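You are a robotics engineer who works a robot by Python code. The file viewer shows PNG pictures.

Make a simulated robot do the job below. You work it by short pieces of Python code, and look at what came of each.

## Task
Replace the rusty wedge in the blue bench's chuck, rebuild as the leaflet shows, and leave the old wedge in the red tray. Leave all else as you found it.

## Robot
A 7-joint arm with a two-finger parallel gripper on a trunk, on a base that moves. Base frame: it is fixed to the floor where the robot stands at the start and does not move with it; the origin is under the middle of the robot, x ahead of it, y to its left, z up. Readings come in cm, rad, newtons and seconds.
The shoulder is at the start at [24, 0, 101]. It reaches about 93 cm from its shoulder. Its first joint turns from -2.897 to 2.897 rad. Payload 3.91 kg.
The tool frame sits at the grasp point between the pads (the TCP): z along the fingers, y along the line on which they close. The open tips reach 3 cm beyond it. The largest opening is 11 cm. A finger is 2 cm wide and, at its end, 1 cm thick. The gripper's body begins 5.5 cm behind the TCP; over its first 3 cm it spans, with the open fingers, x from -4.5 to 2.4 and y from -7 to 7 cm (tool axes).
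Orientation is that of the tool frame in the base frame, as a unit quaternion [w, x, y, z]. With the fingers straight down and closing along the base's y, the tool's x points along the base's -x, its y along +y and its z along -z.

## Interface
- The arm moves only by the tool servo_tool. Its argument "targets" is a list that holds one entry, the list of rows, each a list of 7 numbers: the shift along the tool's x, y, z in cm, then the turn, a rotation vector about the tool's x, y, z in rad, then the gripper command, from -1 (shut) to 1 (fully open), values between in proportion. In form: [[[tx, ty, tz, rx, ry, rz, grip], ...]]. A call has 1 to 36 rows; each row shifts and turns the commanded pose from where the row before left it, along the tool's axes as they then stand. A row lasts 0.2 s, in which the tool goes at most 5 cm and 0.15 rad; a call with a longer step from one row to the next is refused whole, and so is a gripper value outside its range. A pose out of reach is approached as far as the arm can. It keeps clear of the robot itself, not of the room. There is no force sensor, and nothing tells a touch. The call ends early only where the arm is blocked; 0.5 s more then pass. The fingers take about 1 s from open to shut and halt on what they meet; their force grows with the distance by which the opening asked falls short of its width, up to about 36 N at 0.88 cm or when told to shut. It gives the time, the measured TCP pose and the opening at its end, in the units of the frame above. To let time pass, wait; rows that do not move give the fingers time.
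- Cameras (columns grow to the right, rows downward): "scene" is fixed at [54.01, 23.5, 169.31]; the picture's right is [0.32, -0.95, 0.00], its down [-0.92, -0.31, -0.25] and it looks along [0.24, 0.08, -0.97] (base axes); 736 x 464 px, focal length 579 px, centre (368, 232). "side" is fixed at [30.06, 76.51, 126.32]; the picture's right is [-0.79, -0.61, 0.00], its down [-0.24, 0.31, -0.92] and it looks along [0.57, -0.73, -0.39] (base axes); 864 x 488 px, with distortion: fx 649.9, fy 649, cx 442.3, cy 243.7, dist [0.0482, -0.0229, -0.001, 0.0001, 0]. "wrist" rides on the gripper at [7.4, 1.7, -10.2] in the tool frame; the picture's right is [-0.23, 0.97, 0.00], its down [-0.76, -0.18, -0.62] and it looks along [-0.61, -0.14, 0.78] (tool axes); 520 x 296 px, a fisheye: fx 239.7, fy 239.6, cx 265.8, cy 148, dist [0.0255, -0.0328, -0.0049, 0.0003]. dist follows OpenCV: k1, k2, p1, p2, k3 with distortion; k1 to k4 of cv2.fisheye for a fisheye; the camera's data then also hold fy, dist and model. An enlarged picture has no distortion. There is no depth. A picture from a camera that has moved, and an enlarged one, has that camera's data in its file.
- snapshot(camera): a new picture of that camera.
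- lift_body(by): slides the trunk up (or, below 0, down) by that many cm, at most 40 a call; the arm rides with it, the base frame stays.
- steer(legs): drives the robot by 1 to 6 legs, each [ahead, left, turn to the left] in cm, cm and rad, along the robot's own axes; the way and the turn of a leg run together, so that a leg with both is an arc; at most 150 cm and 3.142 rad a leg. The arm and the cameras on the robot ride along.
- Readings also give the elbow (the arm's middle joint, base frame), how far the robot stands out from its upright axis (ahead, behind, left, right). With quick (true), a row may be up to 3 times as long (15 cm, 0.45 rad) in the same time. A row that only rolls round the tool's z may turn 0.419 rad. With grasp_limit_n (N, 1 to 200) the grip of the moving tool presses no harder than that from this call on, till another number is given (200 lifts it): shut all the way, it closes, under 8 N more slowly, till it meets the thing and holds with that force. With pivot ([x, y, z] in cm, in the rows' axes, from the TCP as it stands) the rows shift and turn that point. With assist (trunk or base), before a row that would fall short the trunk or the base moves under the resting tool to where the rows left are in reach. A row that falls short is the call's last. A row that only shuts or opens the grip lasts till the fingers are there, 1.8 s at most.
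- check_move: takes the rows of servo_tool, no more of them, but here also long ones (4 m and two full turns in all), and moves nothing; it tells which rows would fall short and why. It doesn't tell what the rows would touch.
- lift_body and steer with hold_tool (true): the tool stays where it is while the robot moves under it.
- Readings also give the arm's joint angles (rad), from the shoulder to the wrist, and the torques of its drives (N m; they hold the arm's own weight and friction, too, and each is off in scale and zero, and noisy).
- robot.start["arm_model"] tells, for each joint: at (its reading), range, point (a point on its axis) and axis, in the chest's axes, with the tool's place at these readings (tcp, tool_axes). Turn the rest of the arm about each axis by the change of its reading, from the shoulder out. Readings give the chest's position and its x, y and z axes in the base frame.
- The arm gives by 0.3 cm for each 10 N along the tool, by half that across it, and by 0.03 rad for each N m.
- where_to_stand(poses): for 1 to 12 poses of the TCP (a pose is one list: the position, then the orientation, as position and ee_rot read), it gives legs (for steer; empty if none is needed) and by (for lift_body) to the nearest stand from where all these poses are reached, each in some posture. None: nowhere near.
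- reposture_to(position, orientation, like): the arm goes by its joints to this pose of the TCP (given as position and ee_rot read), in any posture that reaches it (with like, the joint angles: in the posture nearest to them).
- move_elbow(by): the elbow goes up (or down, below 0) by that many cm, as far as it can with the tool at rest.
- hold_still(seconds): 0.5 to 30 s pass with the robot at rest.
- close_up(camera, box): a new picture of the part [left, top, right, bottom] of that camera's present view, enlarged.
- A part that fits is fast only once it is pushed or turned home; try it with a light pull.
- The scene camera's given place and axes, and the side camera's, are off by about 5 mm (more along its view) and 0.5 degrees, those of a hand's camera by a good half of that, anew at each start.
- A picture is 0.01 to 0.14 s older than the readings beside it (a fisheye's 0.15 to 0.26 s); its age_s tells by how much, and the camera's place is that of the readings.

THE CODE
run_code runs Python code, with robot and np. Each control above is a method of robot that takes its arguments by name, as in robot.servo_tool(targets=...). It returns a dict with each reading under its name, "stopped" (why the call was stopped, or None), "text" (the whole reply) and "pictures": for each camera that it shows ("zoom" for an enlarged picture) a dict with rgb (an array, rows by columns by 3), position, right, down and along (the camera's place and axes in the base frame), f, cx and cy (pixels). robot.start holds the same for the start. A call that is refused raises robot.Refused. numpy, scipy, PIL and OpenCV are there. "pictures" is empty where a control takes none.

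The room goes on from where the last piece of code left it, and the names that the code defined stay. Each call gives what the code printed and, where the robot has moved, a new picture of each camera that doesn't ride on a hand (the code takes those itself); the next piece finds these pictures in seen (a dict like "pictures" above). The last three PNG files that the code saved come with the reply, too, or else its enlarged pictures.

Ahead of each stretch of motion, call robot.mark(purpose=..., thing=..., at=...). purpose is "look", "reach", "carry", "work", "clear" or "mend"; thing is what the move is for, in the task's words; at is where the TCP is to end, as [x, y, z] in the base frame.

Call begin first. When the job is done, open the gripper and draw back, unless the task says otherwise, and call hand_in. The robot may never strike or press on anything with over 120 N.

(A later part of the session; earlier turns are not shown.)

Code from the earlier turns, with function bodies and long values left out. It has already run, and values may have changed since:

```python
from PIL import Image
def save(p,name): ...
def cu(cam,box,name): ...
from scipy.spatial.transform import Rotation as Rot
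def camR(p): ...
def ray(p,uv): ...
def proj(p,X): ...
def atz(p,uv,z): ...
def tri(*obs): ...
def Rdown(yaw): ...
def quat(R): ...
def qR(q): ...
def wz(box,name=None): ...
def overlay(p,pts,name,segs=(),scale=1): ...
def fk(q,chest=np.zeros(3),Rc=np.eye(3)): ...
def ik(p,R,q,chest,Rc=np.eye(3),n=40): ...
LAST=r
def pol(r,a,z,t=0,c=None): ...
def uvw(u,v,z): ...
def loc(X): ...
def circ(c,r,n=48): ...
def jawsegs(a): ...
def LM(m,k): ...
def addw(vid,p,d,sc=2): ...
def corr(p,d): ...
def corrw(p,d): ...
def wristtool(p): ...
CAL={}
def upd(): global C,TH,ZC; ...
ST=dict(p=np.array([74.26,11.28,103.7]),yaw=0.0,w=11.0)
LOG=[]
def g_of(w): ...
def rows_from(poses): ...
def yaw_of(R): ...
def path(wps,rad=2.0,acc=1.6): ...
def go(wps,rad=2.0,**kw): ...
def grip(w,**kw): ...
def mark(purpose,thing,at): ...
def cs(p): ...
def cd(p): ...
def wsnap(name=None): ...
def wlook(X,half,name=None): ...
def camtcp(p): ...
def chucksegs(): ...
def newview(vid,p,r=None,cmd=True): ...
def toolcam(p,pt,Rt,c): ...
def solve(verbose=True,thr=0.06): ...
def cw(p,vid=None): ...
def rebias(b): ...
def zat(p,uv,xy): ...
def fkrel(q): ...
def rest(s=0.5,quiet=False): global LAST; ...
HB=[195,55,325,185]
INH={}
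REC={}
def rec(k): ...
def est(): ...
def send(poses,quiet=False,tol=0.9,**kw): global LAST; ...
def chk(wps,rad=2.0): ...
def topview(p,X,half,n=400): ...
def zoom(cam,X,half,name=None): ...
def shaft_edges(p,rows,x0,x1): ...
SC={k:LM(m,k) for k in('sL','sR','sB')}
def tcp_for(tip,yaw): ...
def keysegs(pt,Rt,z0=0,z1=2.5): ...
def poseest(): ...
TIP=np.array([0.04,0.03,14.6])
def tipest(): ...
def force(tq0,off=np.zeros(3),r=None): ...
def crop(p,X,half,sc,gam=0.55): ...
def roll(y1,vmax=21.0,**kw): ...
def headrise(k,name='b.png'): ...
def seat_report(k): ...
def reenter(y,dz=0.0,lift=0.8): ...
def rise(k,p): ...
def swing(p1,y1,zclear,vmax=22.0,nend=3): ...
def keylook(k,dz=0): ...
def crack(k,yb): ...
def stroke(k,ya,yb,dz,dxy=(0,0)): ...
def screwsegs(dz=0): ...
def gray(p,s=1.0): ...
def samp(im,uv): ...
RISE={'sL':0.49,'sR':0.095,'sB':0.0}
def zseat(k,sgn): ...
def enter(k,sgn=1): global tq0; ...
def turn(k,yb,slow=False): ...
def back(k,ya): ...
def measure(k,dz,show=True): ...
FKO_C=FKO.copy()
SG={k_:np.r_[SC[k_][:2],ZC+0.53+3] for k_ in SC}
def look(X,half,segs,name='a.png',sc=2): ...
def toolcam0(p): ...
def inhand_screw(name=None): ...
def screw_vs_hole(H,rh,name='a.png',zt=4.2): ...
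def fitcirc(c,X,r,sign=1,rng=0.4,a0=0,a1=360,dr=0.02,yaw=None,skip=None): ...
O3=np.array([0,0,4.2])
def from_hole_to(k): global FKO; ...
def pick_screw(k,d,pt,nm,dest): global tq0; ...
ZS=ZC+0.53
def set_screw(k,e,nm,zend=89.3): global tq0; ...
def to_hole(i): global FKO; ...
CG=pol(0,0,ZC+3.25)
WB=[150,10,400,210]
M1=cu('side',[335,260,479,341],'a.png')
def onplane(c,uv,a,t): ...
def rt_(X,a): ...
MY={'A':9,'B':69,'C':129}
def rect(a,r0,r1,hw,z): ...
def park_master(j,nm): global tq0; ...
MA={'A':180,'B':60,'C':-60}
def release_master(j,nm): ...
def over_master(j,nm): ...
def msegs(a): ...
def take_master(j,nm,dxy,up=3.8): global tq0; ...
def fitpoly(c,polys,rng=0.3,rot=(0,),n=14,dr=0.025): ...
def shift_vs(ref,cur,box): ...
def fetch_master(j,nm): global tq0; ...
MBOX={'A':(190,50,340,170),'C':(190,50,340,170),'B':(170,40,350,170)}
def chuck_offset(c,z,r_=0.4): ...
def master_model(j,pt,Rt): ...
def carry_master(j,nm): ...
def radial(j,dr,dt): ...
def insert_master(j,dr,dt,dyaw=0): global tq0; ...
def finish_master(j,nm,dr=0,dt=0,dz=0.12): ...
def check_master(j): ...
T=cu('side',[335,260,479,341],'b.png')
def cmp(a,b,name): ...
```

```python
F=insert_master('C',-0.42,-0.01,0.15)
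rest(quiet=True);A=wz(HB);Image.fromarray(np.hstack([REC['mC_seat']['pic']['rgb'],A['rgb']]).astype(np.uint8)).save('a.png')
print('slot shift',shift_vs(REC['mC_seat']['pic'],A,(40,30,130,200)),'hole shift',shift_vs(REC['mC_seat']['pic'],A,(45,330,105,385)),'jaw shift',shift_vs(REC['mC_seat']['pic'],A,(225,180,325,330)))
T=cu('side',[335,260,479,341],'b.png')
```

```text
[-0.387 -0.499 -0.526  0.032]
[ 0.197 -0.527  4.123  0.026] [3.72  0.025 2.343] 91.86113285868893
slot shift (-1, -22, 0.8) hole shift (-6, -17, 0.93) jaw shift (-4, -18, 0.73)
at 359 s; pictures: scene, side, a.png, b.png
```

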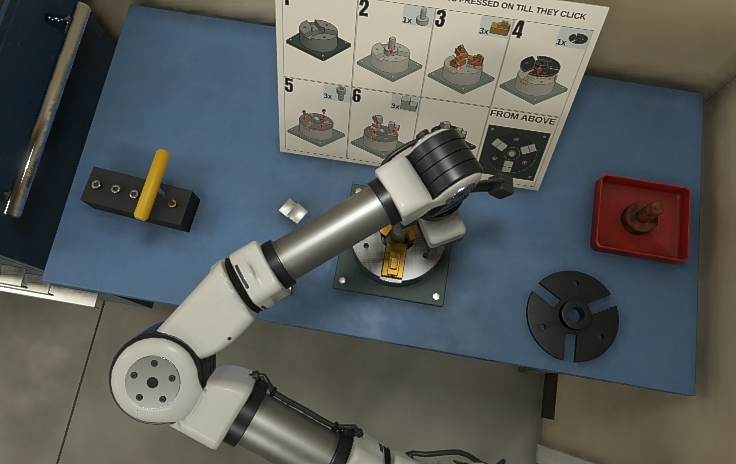

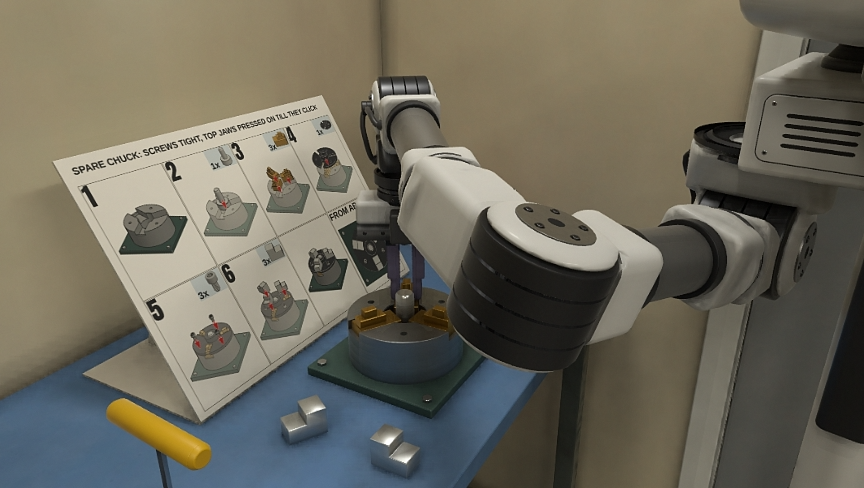

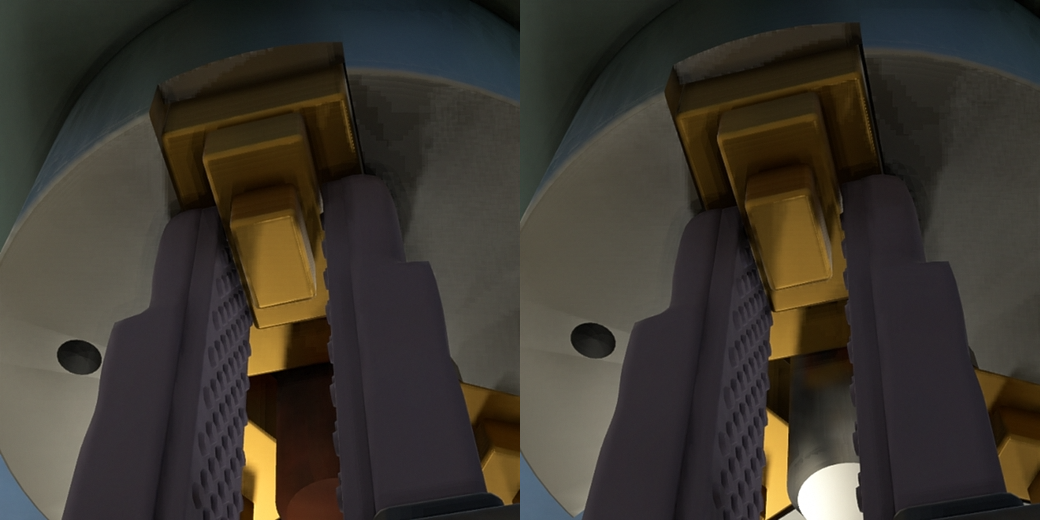

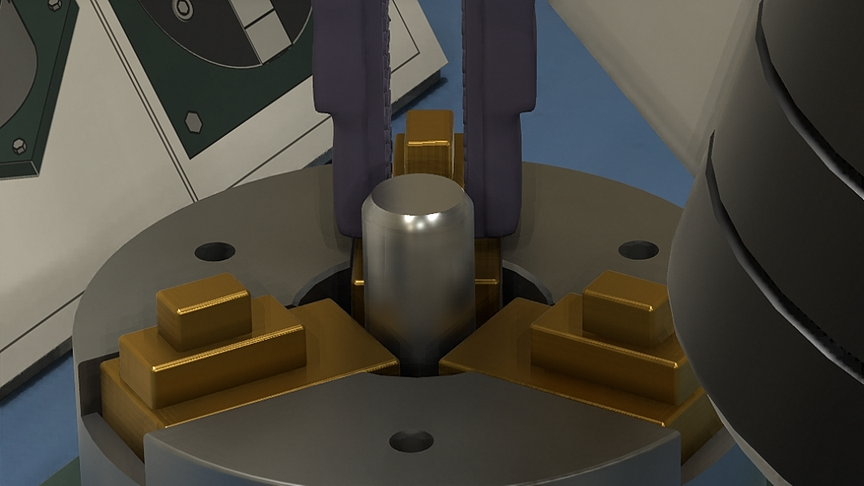

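```python
mark('clear','back-right base jaw',ST['p']+[0,0,5]);grip(3.0,quiet=True);MN=cu('side',[335,260,479,341],'c.png')
g=REC['cover_park']['cmd'].copy();g[2]=86.03;g[:2]+=[0.1,-0.08];p=ST['p'];mark('reach','cover',g)
go([(p+[0,0,2.5],None,None,1.5),(np.r_[p[:2]+[-0.2,-2],96.5],None,3.4,4),(np.r_[g[:2],94],129,5.4,4.5),(g+[0,0,2],None,None,2.5),(g,None,None,1.0)],rad=3.0);rest(quiet=True)
A=wz(WB);print('shift',shift_vs(REC['cover_open']['wide'],A,(130,60,380,225)),'fk diff',fkrel(LAST['joint angles'])-REC['cover_open']['fk'])
Image.fromarray(np.hstack([REC['cover_open']['wide']['rgb'],A['rgb']]).astype(np.uint8)).save('a.png')
```

```text
t 363.3 cmd [73.422 -3.113 86.03 ] 129.0 err [-0.032  0.143 -0.17 ] [-0.001 -0.006 -0.003] fk [-0.057  0.098 -0.218] w 5.44 q [-0.864, 1.847, 1.496, 2.412, 1.335, 1.414, -0.646] tq [-0.72, 11.36, -8.07, -2.51, 0.03, -0.17, 0.06] elb [68.8, 32.43, 110.75]
shift (0, 1, 0.92) fk diff [ 0.013 -0.044 -0.274]
at 364 s; pictures: scene, side, c.png, a.png
```

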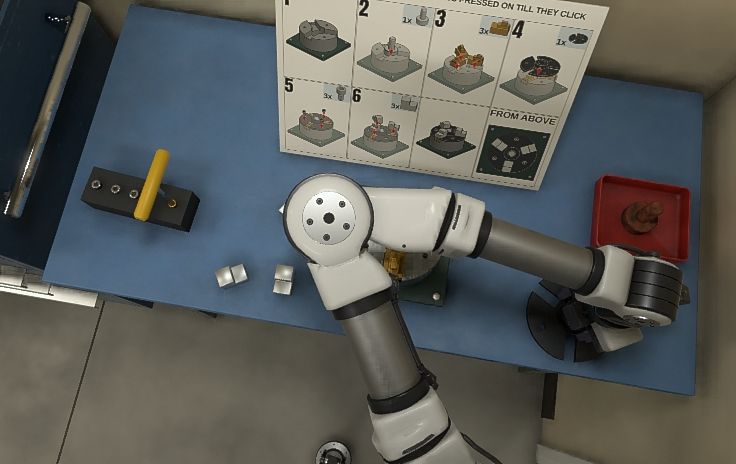

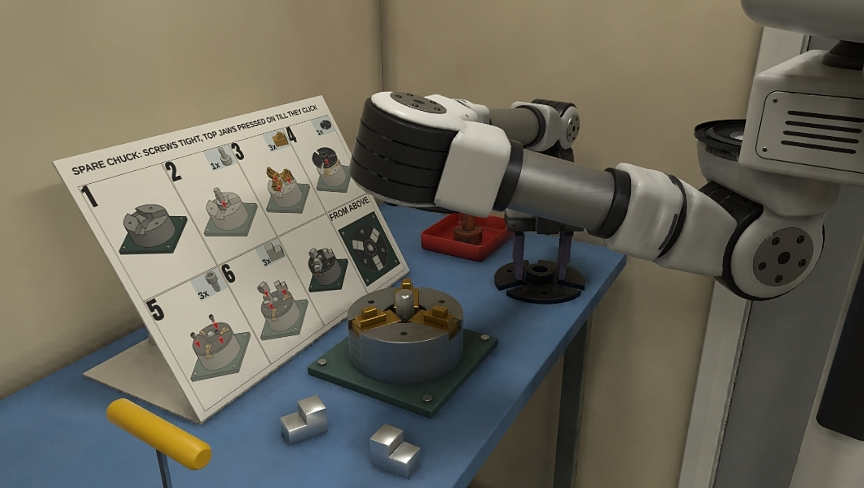

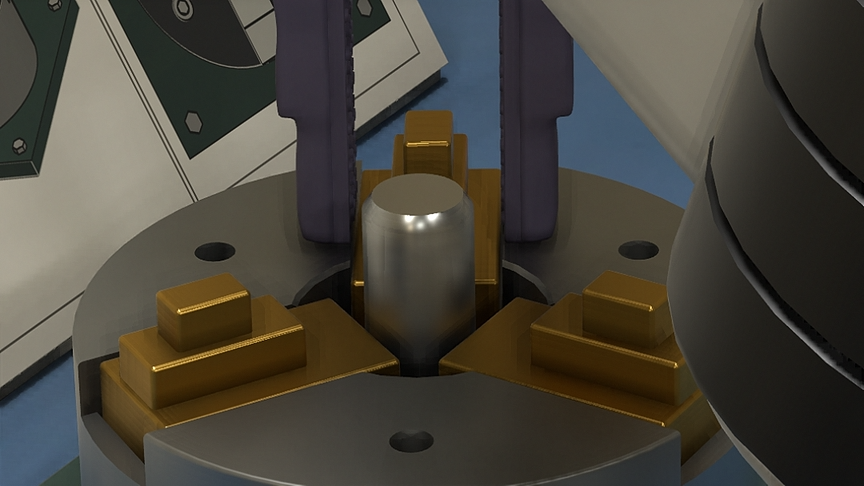

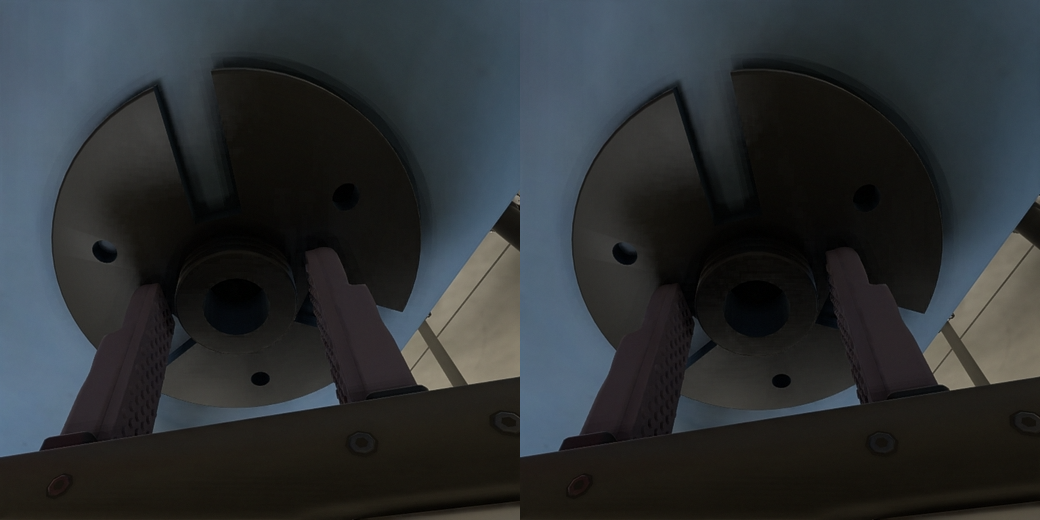

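```python
import inspect
print(TIP,O3,ZS,SG,RISE,LAST['joint angles'],LAST['position'])
zoom('scene',pol(0,0,ZC),50,'a.png');zoom('side',pol(0,0,ZC),90,'b.png');save(robot.snapshot(camera='scene')['pictures']['scene'],'c.png')
```

```text
[-0.08  -0.026 14.6  ] [0.  0.  4.2] 90.04847157590729 {'sL': array([72.225, 29.52 , 93.048]), 'sR': array([73.577, 20.977, 93.048]), 'sB': array([80.299, 26.419, 93.048])} {'sL': 0.49, 'sR': 0.499, 'sB': 0.523} [-0.864, 1.847, 1.496, 2.412, 1.335, 1.414, -0.646] [73.39, -2.97, 85.9]
at 364 s; pictures: a.png, b.png, c.png
```

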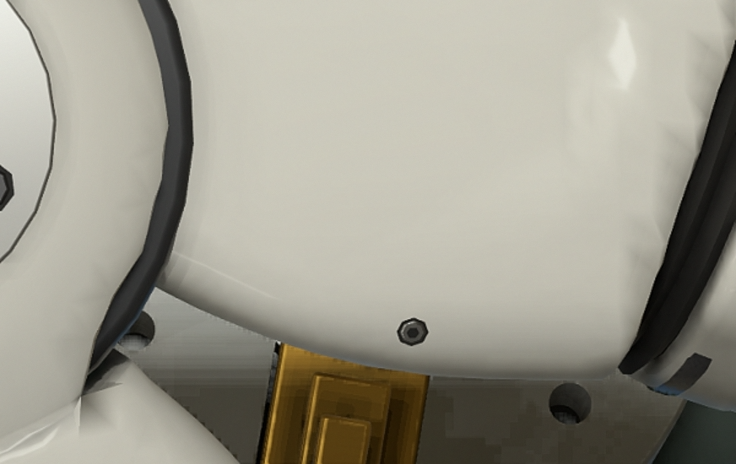

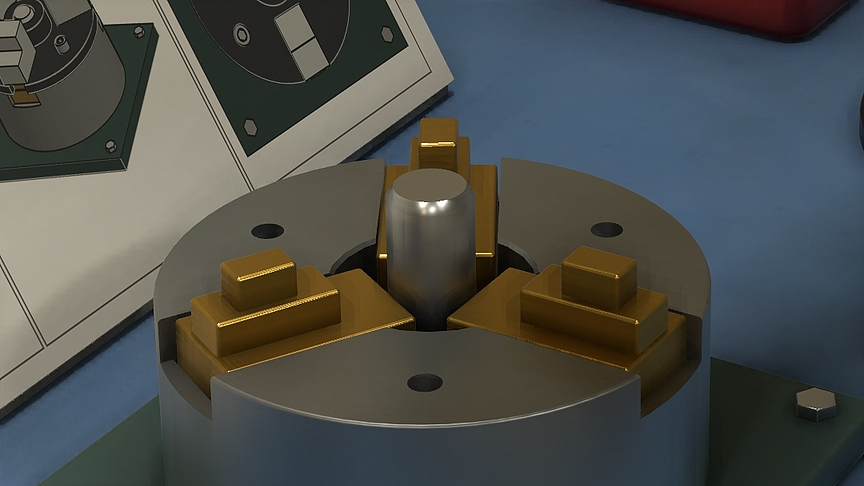

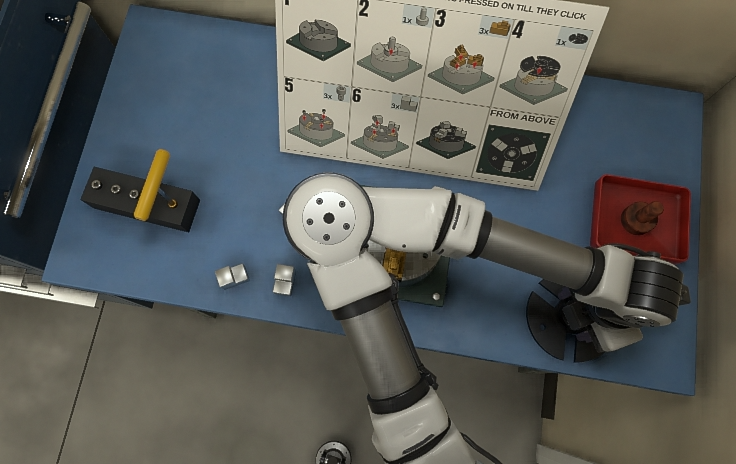

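```python
tq_free=np.mean([l[7] for l in LOG[-2:]],0)
grip(0);print(force(tq_free))
print(INH['cover'].keys())
cur=wz(HB);curw=wz(WB)
ref=REC['cover_seat']
Image.fromarray(np.hstack([ref['pic']['rgb'],cur['rgb']]).astype(np.uint8)).save('a.png')
Image.fromarray(np.hstack([ref['wide']['rgb'],curw['rgb']]).astype(np.uint8)).save('b.png')
print(cur['rgb'].shape,curw['rgb'].shape)
```

```text
t 364.9 cmd [73.422 -3.113 86.03 ] 129.0 err [-0.042  0.143 -0.12 ] [-0.002 -0.004 -0.003] fk [-0.097  0.096 -0.218] w 4.33 q [-0.864, 1.847, 1.496, 2.412, 1.333, 1.414, -0.646] tq [-0.69, 11.65, -7.9, -2.12, 0.04, -0.1, 0.02] elb [68.8, 32.43, 110.75]
[-0.122 -0.188  0.508 -0.017]
dict_keys(['position', 'right', 'down', 'along', 'f', 'cx', 'cy', 'age_s', 'rgb'])
(520, 520, 3) (520, 520, 3)
at 365 s; pictures: scene, side, a.png, b.png
```

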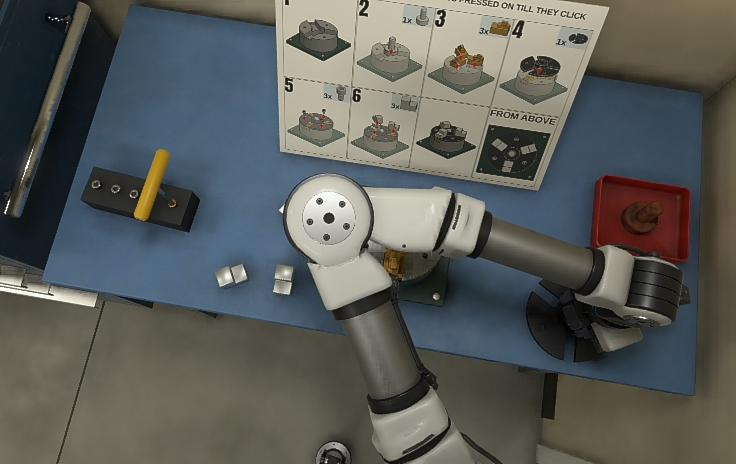

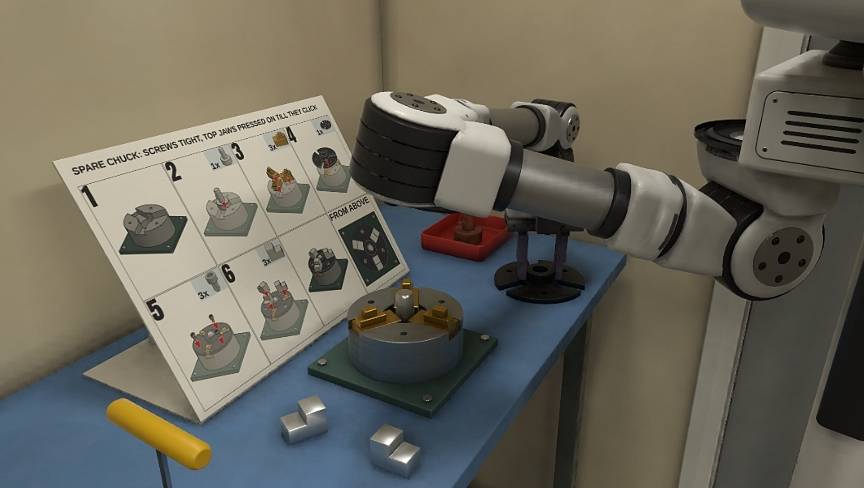

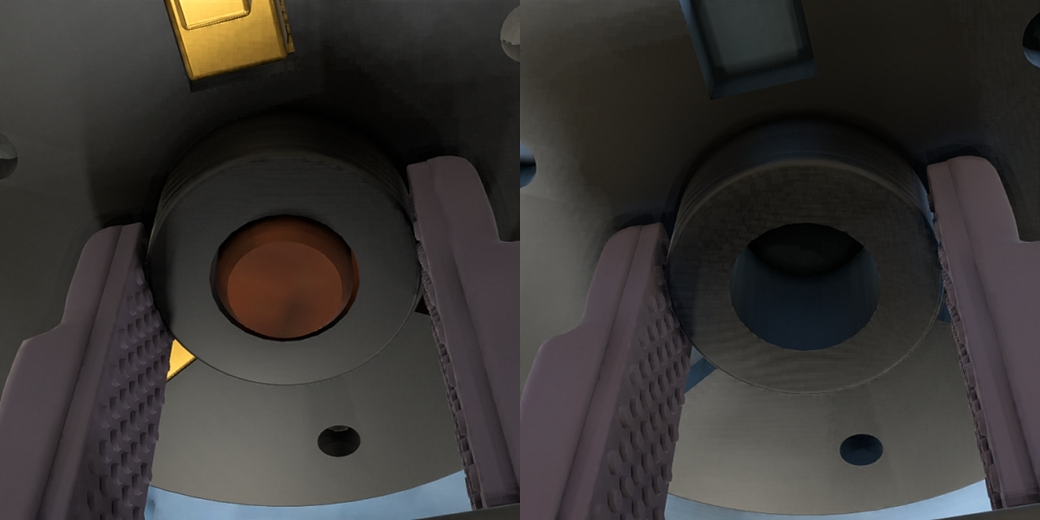

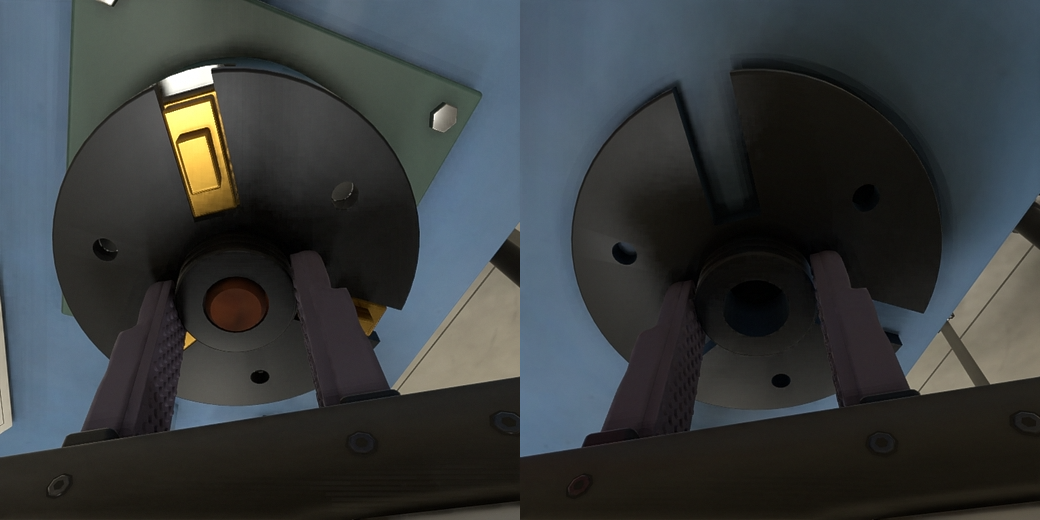

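```python
mark('carry','cover',CG)
p=ST['p'].copy()
hov=np.array([CG[0],CG[1]-0.03,96.1])
go([(p+[0,0,1.5],None,None,1.2),(np.r_[p[:2]+[0,1],97.6],None,None,3.2),(np.r_[hov[:2],97.6],None,None,3.5),(hov,None,None,1.2)],rad=3.5)
rest();FKO=FKO_C.copy()
cur=wz(HB);curw=wz(WB)
Image.fromarray(np.hstack([ref['pic']['rgb'],cur['rgb']]).astype(np.uint8)).save('a.png')
Image.fromarray(np.hstack([ref['wide']['rgb'],curw['rgb']]).astype(np.uint8)).save('b.png')
SD=zoom('side',pol(0,0,ZC+1),90,'c.png');print(poseest()[0])
```

```text
t 368.3 cmd [75.367 25.609 96.1  ] 129.0 err [-0.107  0.221 -0.12 ] [-0.002 -0.004 -0.003] fk [-0.107  0.212  0.107] w 4.33 q [-1.646, 1.796, 1.22, 2.19, 1.183, 1.71, 0.283] tq [-0.54, 13.34, -11.08, -4.54, 0.11, -0.15, 0.08] elb [44.2, 43.42, 110.28]
rest t 368.8 err [-0.087  0.221 -0.12 ] [-0.002 -0.004 -0.003] w 4.33 q [-1.646, 1.794, 1.22, 2.19, 1.183, 1.71, 0.283] tq [-0.6, 13.68, -11.52, -4.2, 0.01, -0.12, 0.0]
[75.252 25.808 96.063]
at 369 s; pictures: scene, side, a.png, b.png, c.png
```

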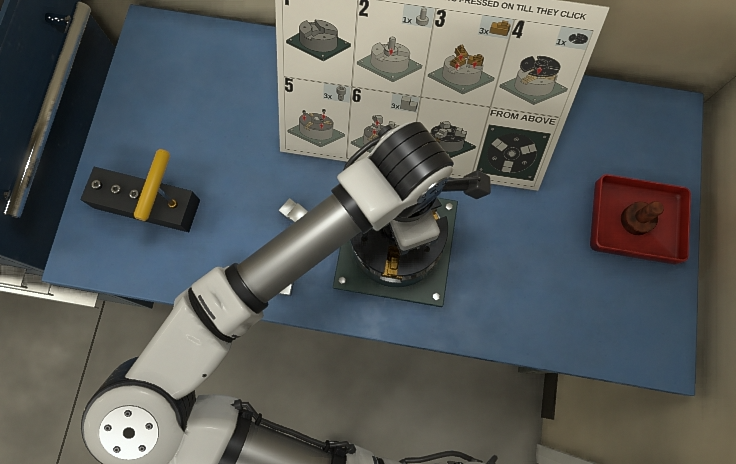

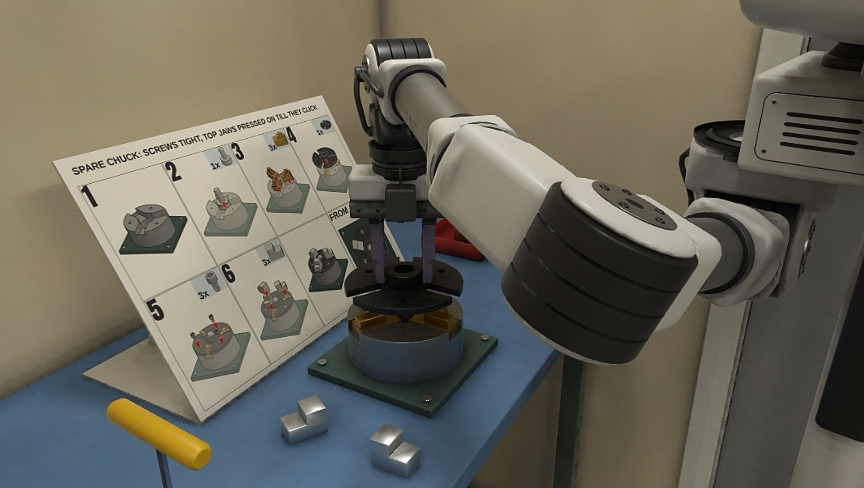

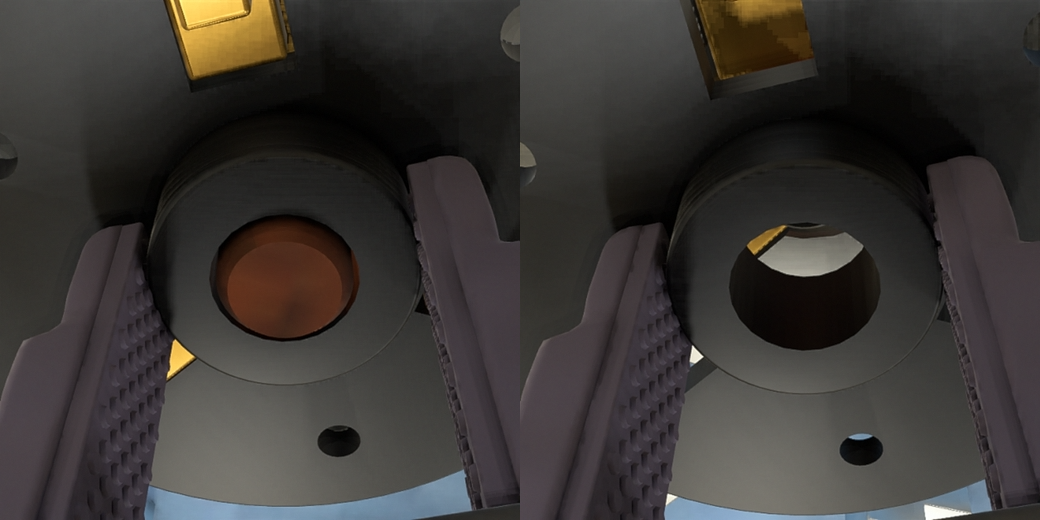

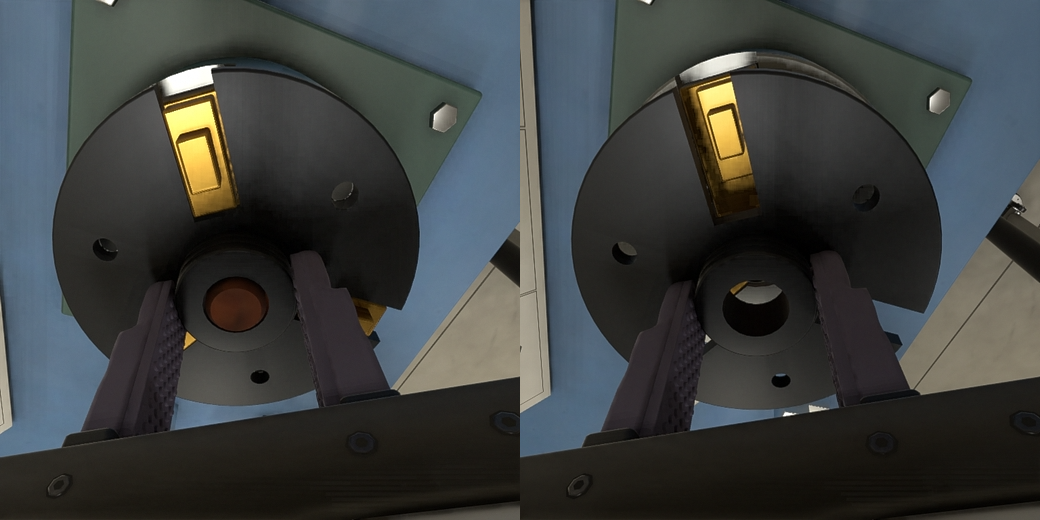

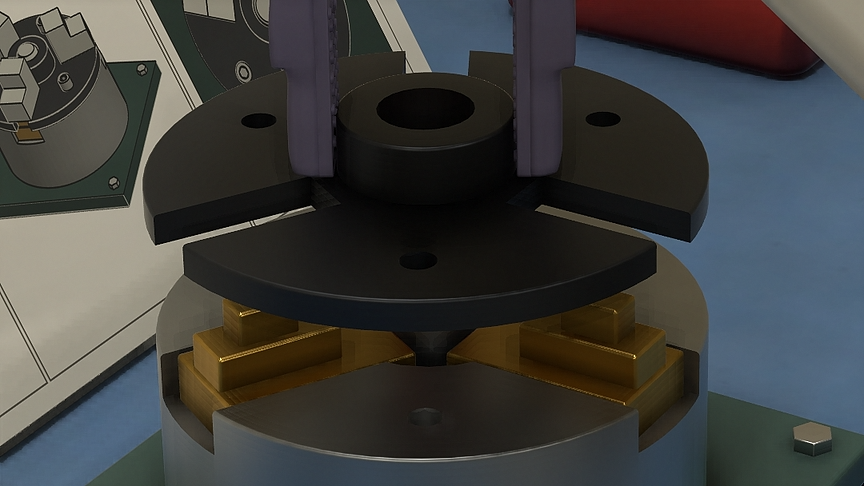

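```python
from scipy.optimize import least_squares
Rt0=Rdown(np.radians(129.));pt0=CG.copy()
def feats(picw,pich):
    cwid=toolcam(picw,pt0,Rt0,CAL['c']['wrist']);ch=toolcam(pich,pt0,Rt0,CAL['c']['wrist'])
    out=[]
    for k_ in SC:
        X=np.r_[SC[k_][:2],ZC];Y,s=fitcirc(cwid,X,0.435,0,0.3,dr=0.04);out.append((cwid,Y,X));print(k_,Y-X,round(s,2))
    X=pol(0,0,ZC+1.45);Y,s=fitcirc(ch,X,1.15,-1,0.3,dr=0.03);out.append((ch,Y,X));print('bore',Y-X,round(s,2))
    overlay(cwid,[],'t.png',[circ(o[1],0.435 if i<3 else 1.15) for i,o in enumerate(out)],2)
    return out,np.array(Image.open('t.png'))
f0,i0=feats(ref['wide'],ref['pic']);f1,i1=feats(curw,cur)
import os;os.remove('t.png')
Image.fromarray(np.hstack([i0,i1])).save('a.png')
def res(x):
    R=Rot.from_euler('z',x[3]).as_matrix();r=[]
    for (c0,Y0,_),(c1,Y1,_) in zip(f0,f1):
        P=R@(Y0-CG)+CG+x[:3];r+=list((proj(c1,P)[0]-proj(c1,Y1)[0])*20/c1['f']*17)
    return r
s=least_squares(res,np.zeros(4));print('cover in hand shift (base axes)',s.x[:3],np.degrees(s.x[3]),np.round(s.fun,2))
pt,Rt=poseest();print(pt)
dC=s.x[:3]
cc=pt+Rt@(Rt0.T@(pol(0,0,ZC)+dC-pt0));print('cover top centre',cc,cc-pol(0,0,ZC))
c_=cd(SD);overlay(c_,[],'b.png',[circ(cc,6.75),circ(cc+[0,0,1.45],2.15),circ(cc+[0,0,1.45],1.15),circ(pol(0,0,ZC-0.88),6.75)]+[circ(np.r_[SC[k][:2],ZC]+cc-pol(0,0,ZC),0.435) for k in SC]+[circ(np.r_[SC['sL'][:2],ZC-0.88],0.4)],2)
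c2=toolcam(curw,pt,Rt,CAL['c']['wrist']);overlay(c2,[],'c.png',[rect(-60,3.96,5.47,0.5,0.9)],2)
```

```text
sL [ 0.1  -0.11  0.  ] 0.68
sR [ 0.065 -0.02   0.   ] 0.26
sB [ 0.015 -0.085  0.   ] 0.54
bore [ 0.03  -0.035  0.   ] 0.62
sL [-0.05   0.065  0.   ] 0.65
sR [-0.02   0.025  0.   ] 0.45
sB [0.005 0.06  0.   ] 0.52
bore [-0.065  0.15   0.   ] 0.5
cover in hand shift (base axes) [-0.027  0.02   0.218] 0.2224515631716728 [-0.12  0.12  0.09  0.23 -0.26  0.36  0.26 -0.7 ]
[75.252 25.808 96.063]
cover top centre [75.232 25.824 93.031] [-0.135  0.185  3.512]
at 369 s; pictures: b.png, c.png
```

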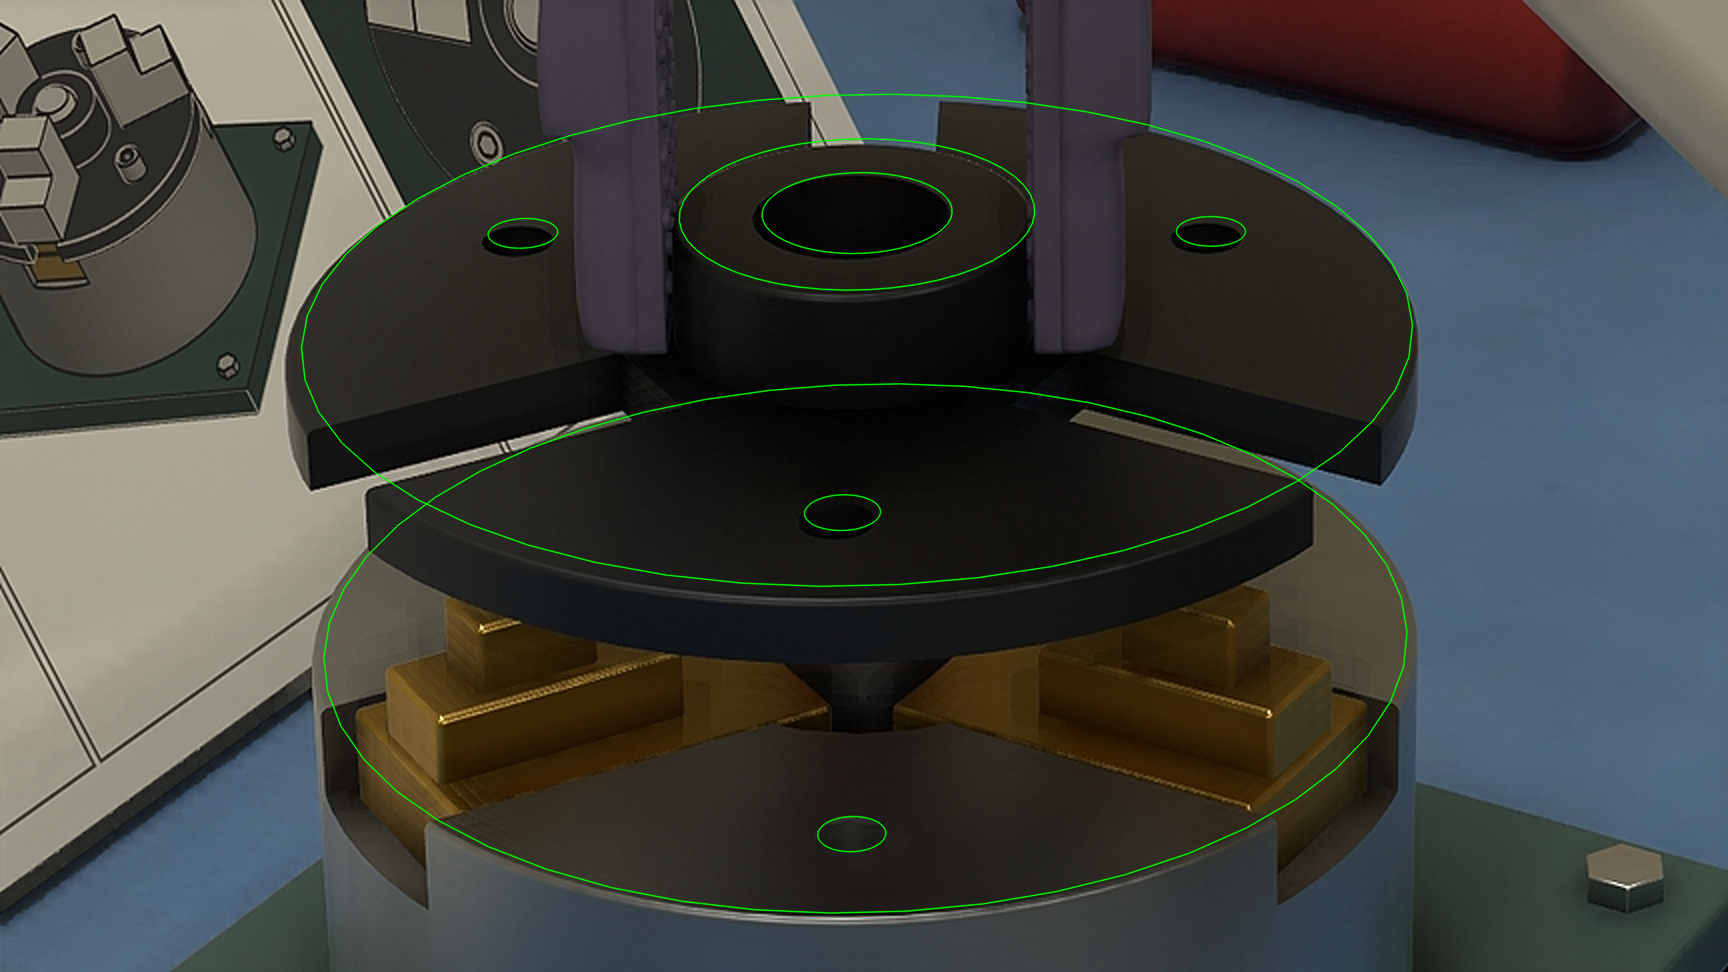

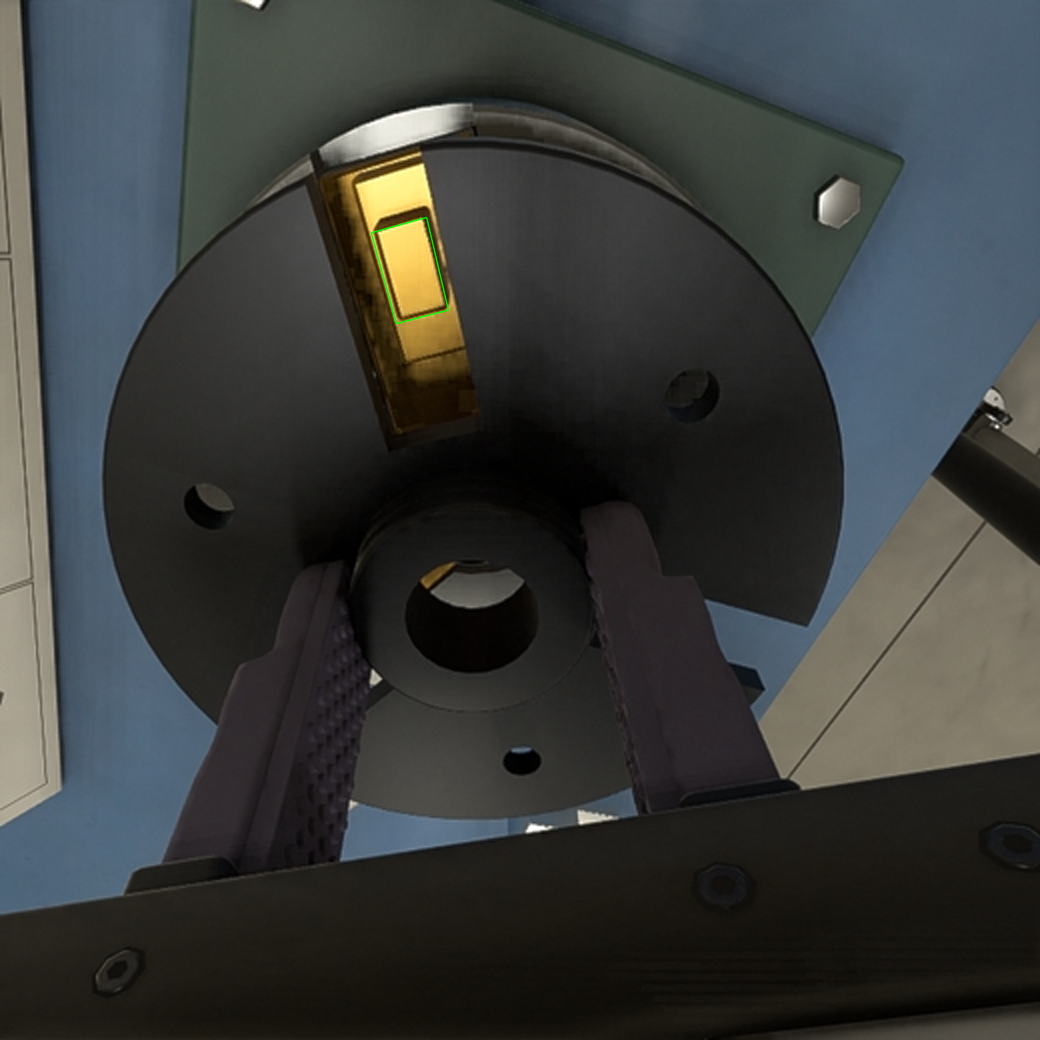

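```python
tq0=np.mean([l[7] for l in LOG[-2:]],0)
p=ST['p']+[0.10,-0.20,0]
send([(p-[0,0,a],129.,0) for a in(0.15,0.5,0.9,1.25,1.5)]);print(force(tq0,O3))
pt,Rt=poseest();cc=pt+Rt@(Rt0.T@(pol(0,0,ZC)+dC-pt0));print('cover',cc-pol(0,0,ZC))
SD=zoom('side',pol(0,0,ZC+1),90)
c_=cd(SD);overlay(c_,[],'b.png',[circ(cc,6.87),circ(cc+[0,0,1.45],2.15),circ(cc+[0,0,1.45],1.15),circ(pol(0,0,ZC-0.88),6.87)]+[circ(np.r_[SC[k][:2],ZC]+cc-pol(0,0,ZC),0.435) for k in SC],2)
Image.fromarray(np.hstack([wz(HB)['rgb'],wz(WB)['rgb']]).astype(np.uint8)).save('a.png')
```

```text
t 370.1 cmd [75.467 25.409 94.6  ] 129.0 err [-0.017  0.161 -0.04 ] [-0.002 -0.004 -0.003] fk [-0.038  0.162 -0.008] w 4.33 q [-1.639, 1.778, 1.255, 2.208, 1.215, 1.689, 0.271] tq [-0.21, 13.65, -11.24, -4.03, 0.08, -0.19, -0.01] elb [44.33, 43.61, 109.58]
[-0.21   0.121  0.689 -0.046]
cover [ 0.031 -0.034  2.004]
at 370 s; pictures: scene, side, b.png, a.png
```

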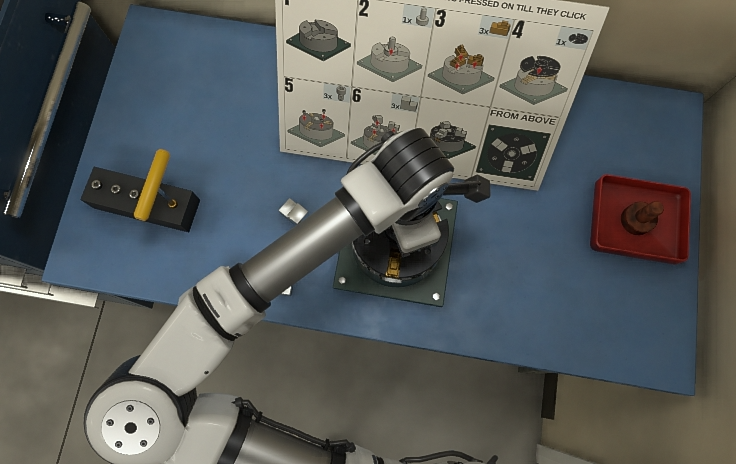

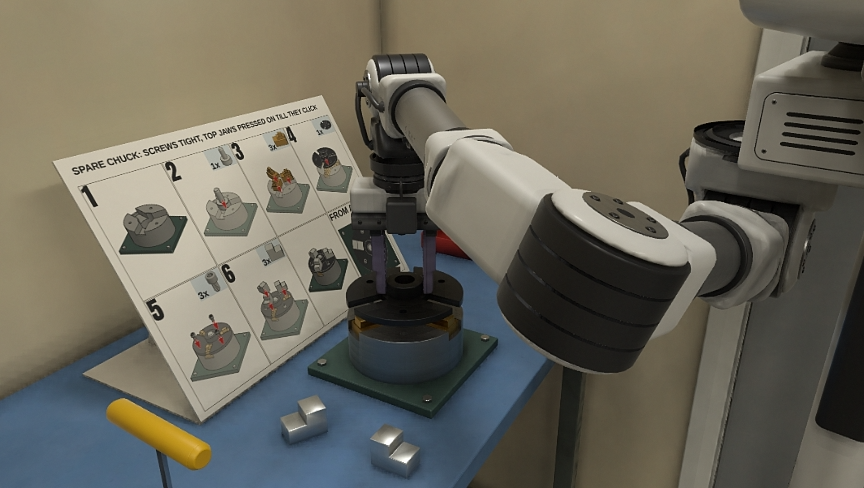

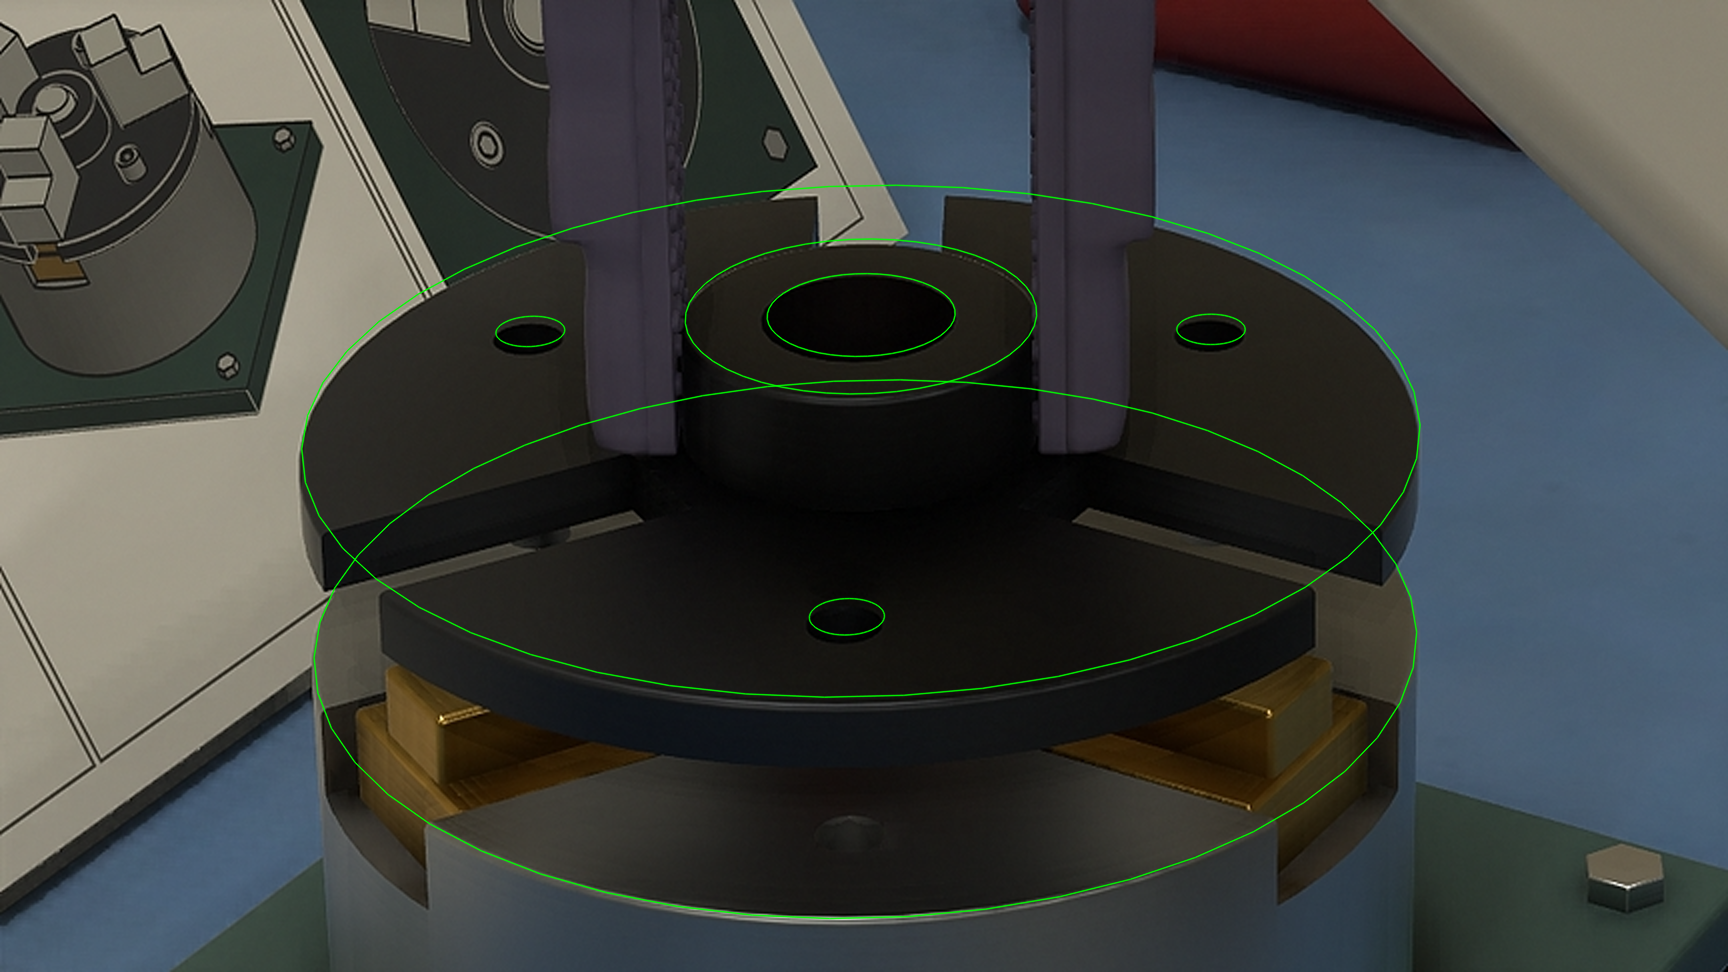

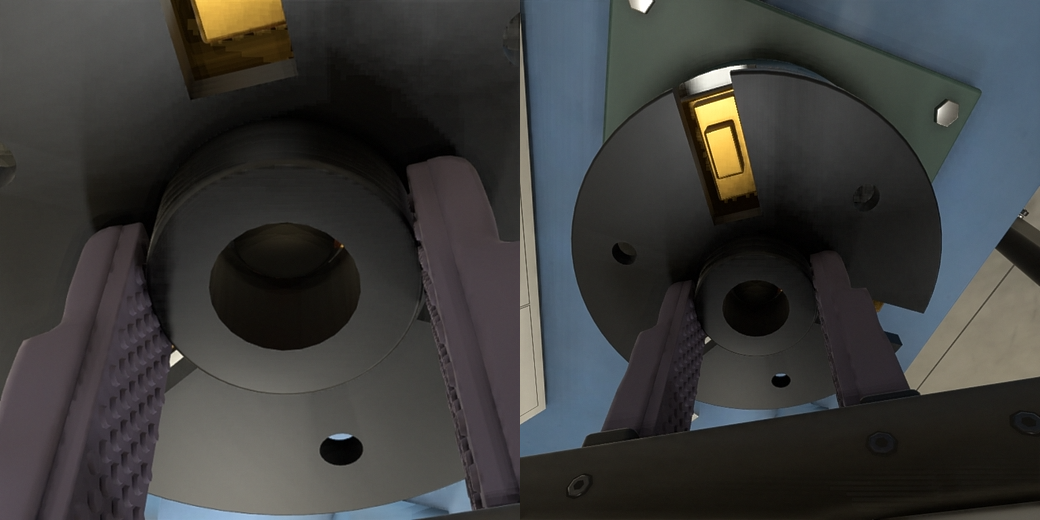

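```python
p=ST['p']+[-0.03,0.01,0]
send([(p-[0,0,a],129.,0) for a in(0.25,0.65,1.05,1.35)]);F=force(tq0,O3);print(F)
if F[2]>6: raise RuntimeError('blocked')
send([(p-[0,0,a],129.,0) for a in(1.6,1.85,2.05)]);F=force(tq0,O3);print(F)
pt,Rt=poseest();cc=pt+Rt@(Rt0.T@(pol(0,0,ZC)+dC-pt0));print('cover',cc-pol(0,0,ZC))
SD=zoom('side',pol(0,0,ZC),90);cc=pol(0,0,ZC)
c_=cd(SD);overlay(c_,[],'b.png',[circ(cc,6.87),circ(cc+[0,0,1.45],2.15),circ(cc+[0,0,1.45],1.15)]+[circ(np.r_[SC[k][:2],ZC]+cc-pol(0,0,ZC),0.435) for k in SC],2)
cur=wz(HB);curw=wz(WB)
Image.fromarray(np.vstack([np.hstack([ref['pic']['rgb'],cur['rgb']]),np.hstack([ref['wide']['rgb'],curw['rgb']])]).astype(np.uint8)).save('a.png')
```

```text
t 371.4 cmd [75.437 25.419 93.25 ] 129.0 err [ 0.053  0.141 -0.02 ] [ 0.    -0.004 -0.003] fk [-0.092  0.079  0.028] w 4.33 q [-1.641, 1.765, 1.283, 2.227, 1.243, 1.672, 0.264] tq [-1.09, 13.52, -11.67, -2.96, -0.27, -0.19, 0.07] elb [44.27, 43.87, 108.93]
[0.671 1.226 0.321 0.034]
t 372.2 cmd [75.437 25.419 92.55 ] 129.0 err [-0.007 -0.019  0.09 ] [-0.001 -0.006 -0.003] fk [-0.171  0.127  0.111] w 4.33 q [-1.646, 1.756, 1.295, 2.236, 1.257, 1.663, 0.264] tq [-1.09, 12.75, -10.35, -2.05, -0.33, -0.11, 0.1] elb [44.22, 43.85, 108.35]
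[1.056 1.249 4.796 0.067]
cover [-0.099 -0.073  0.116]
at 372 s; pictures: scene, side, b.png, a.png
```

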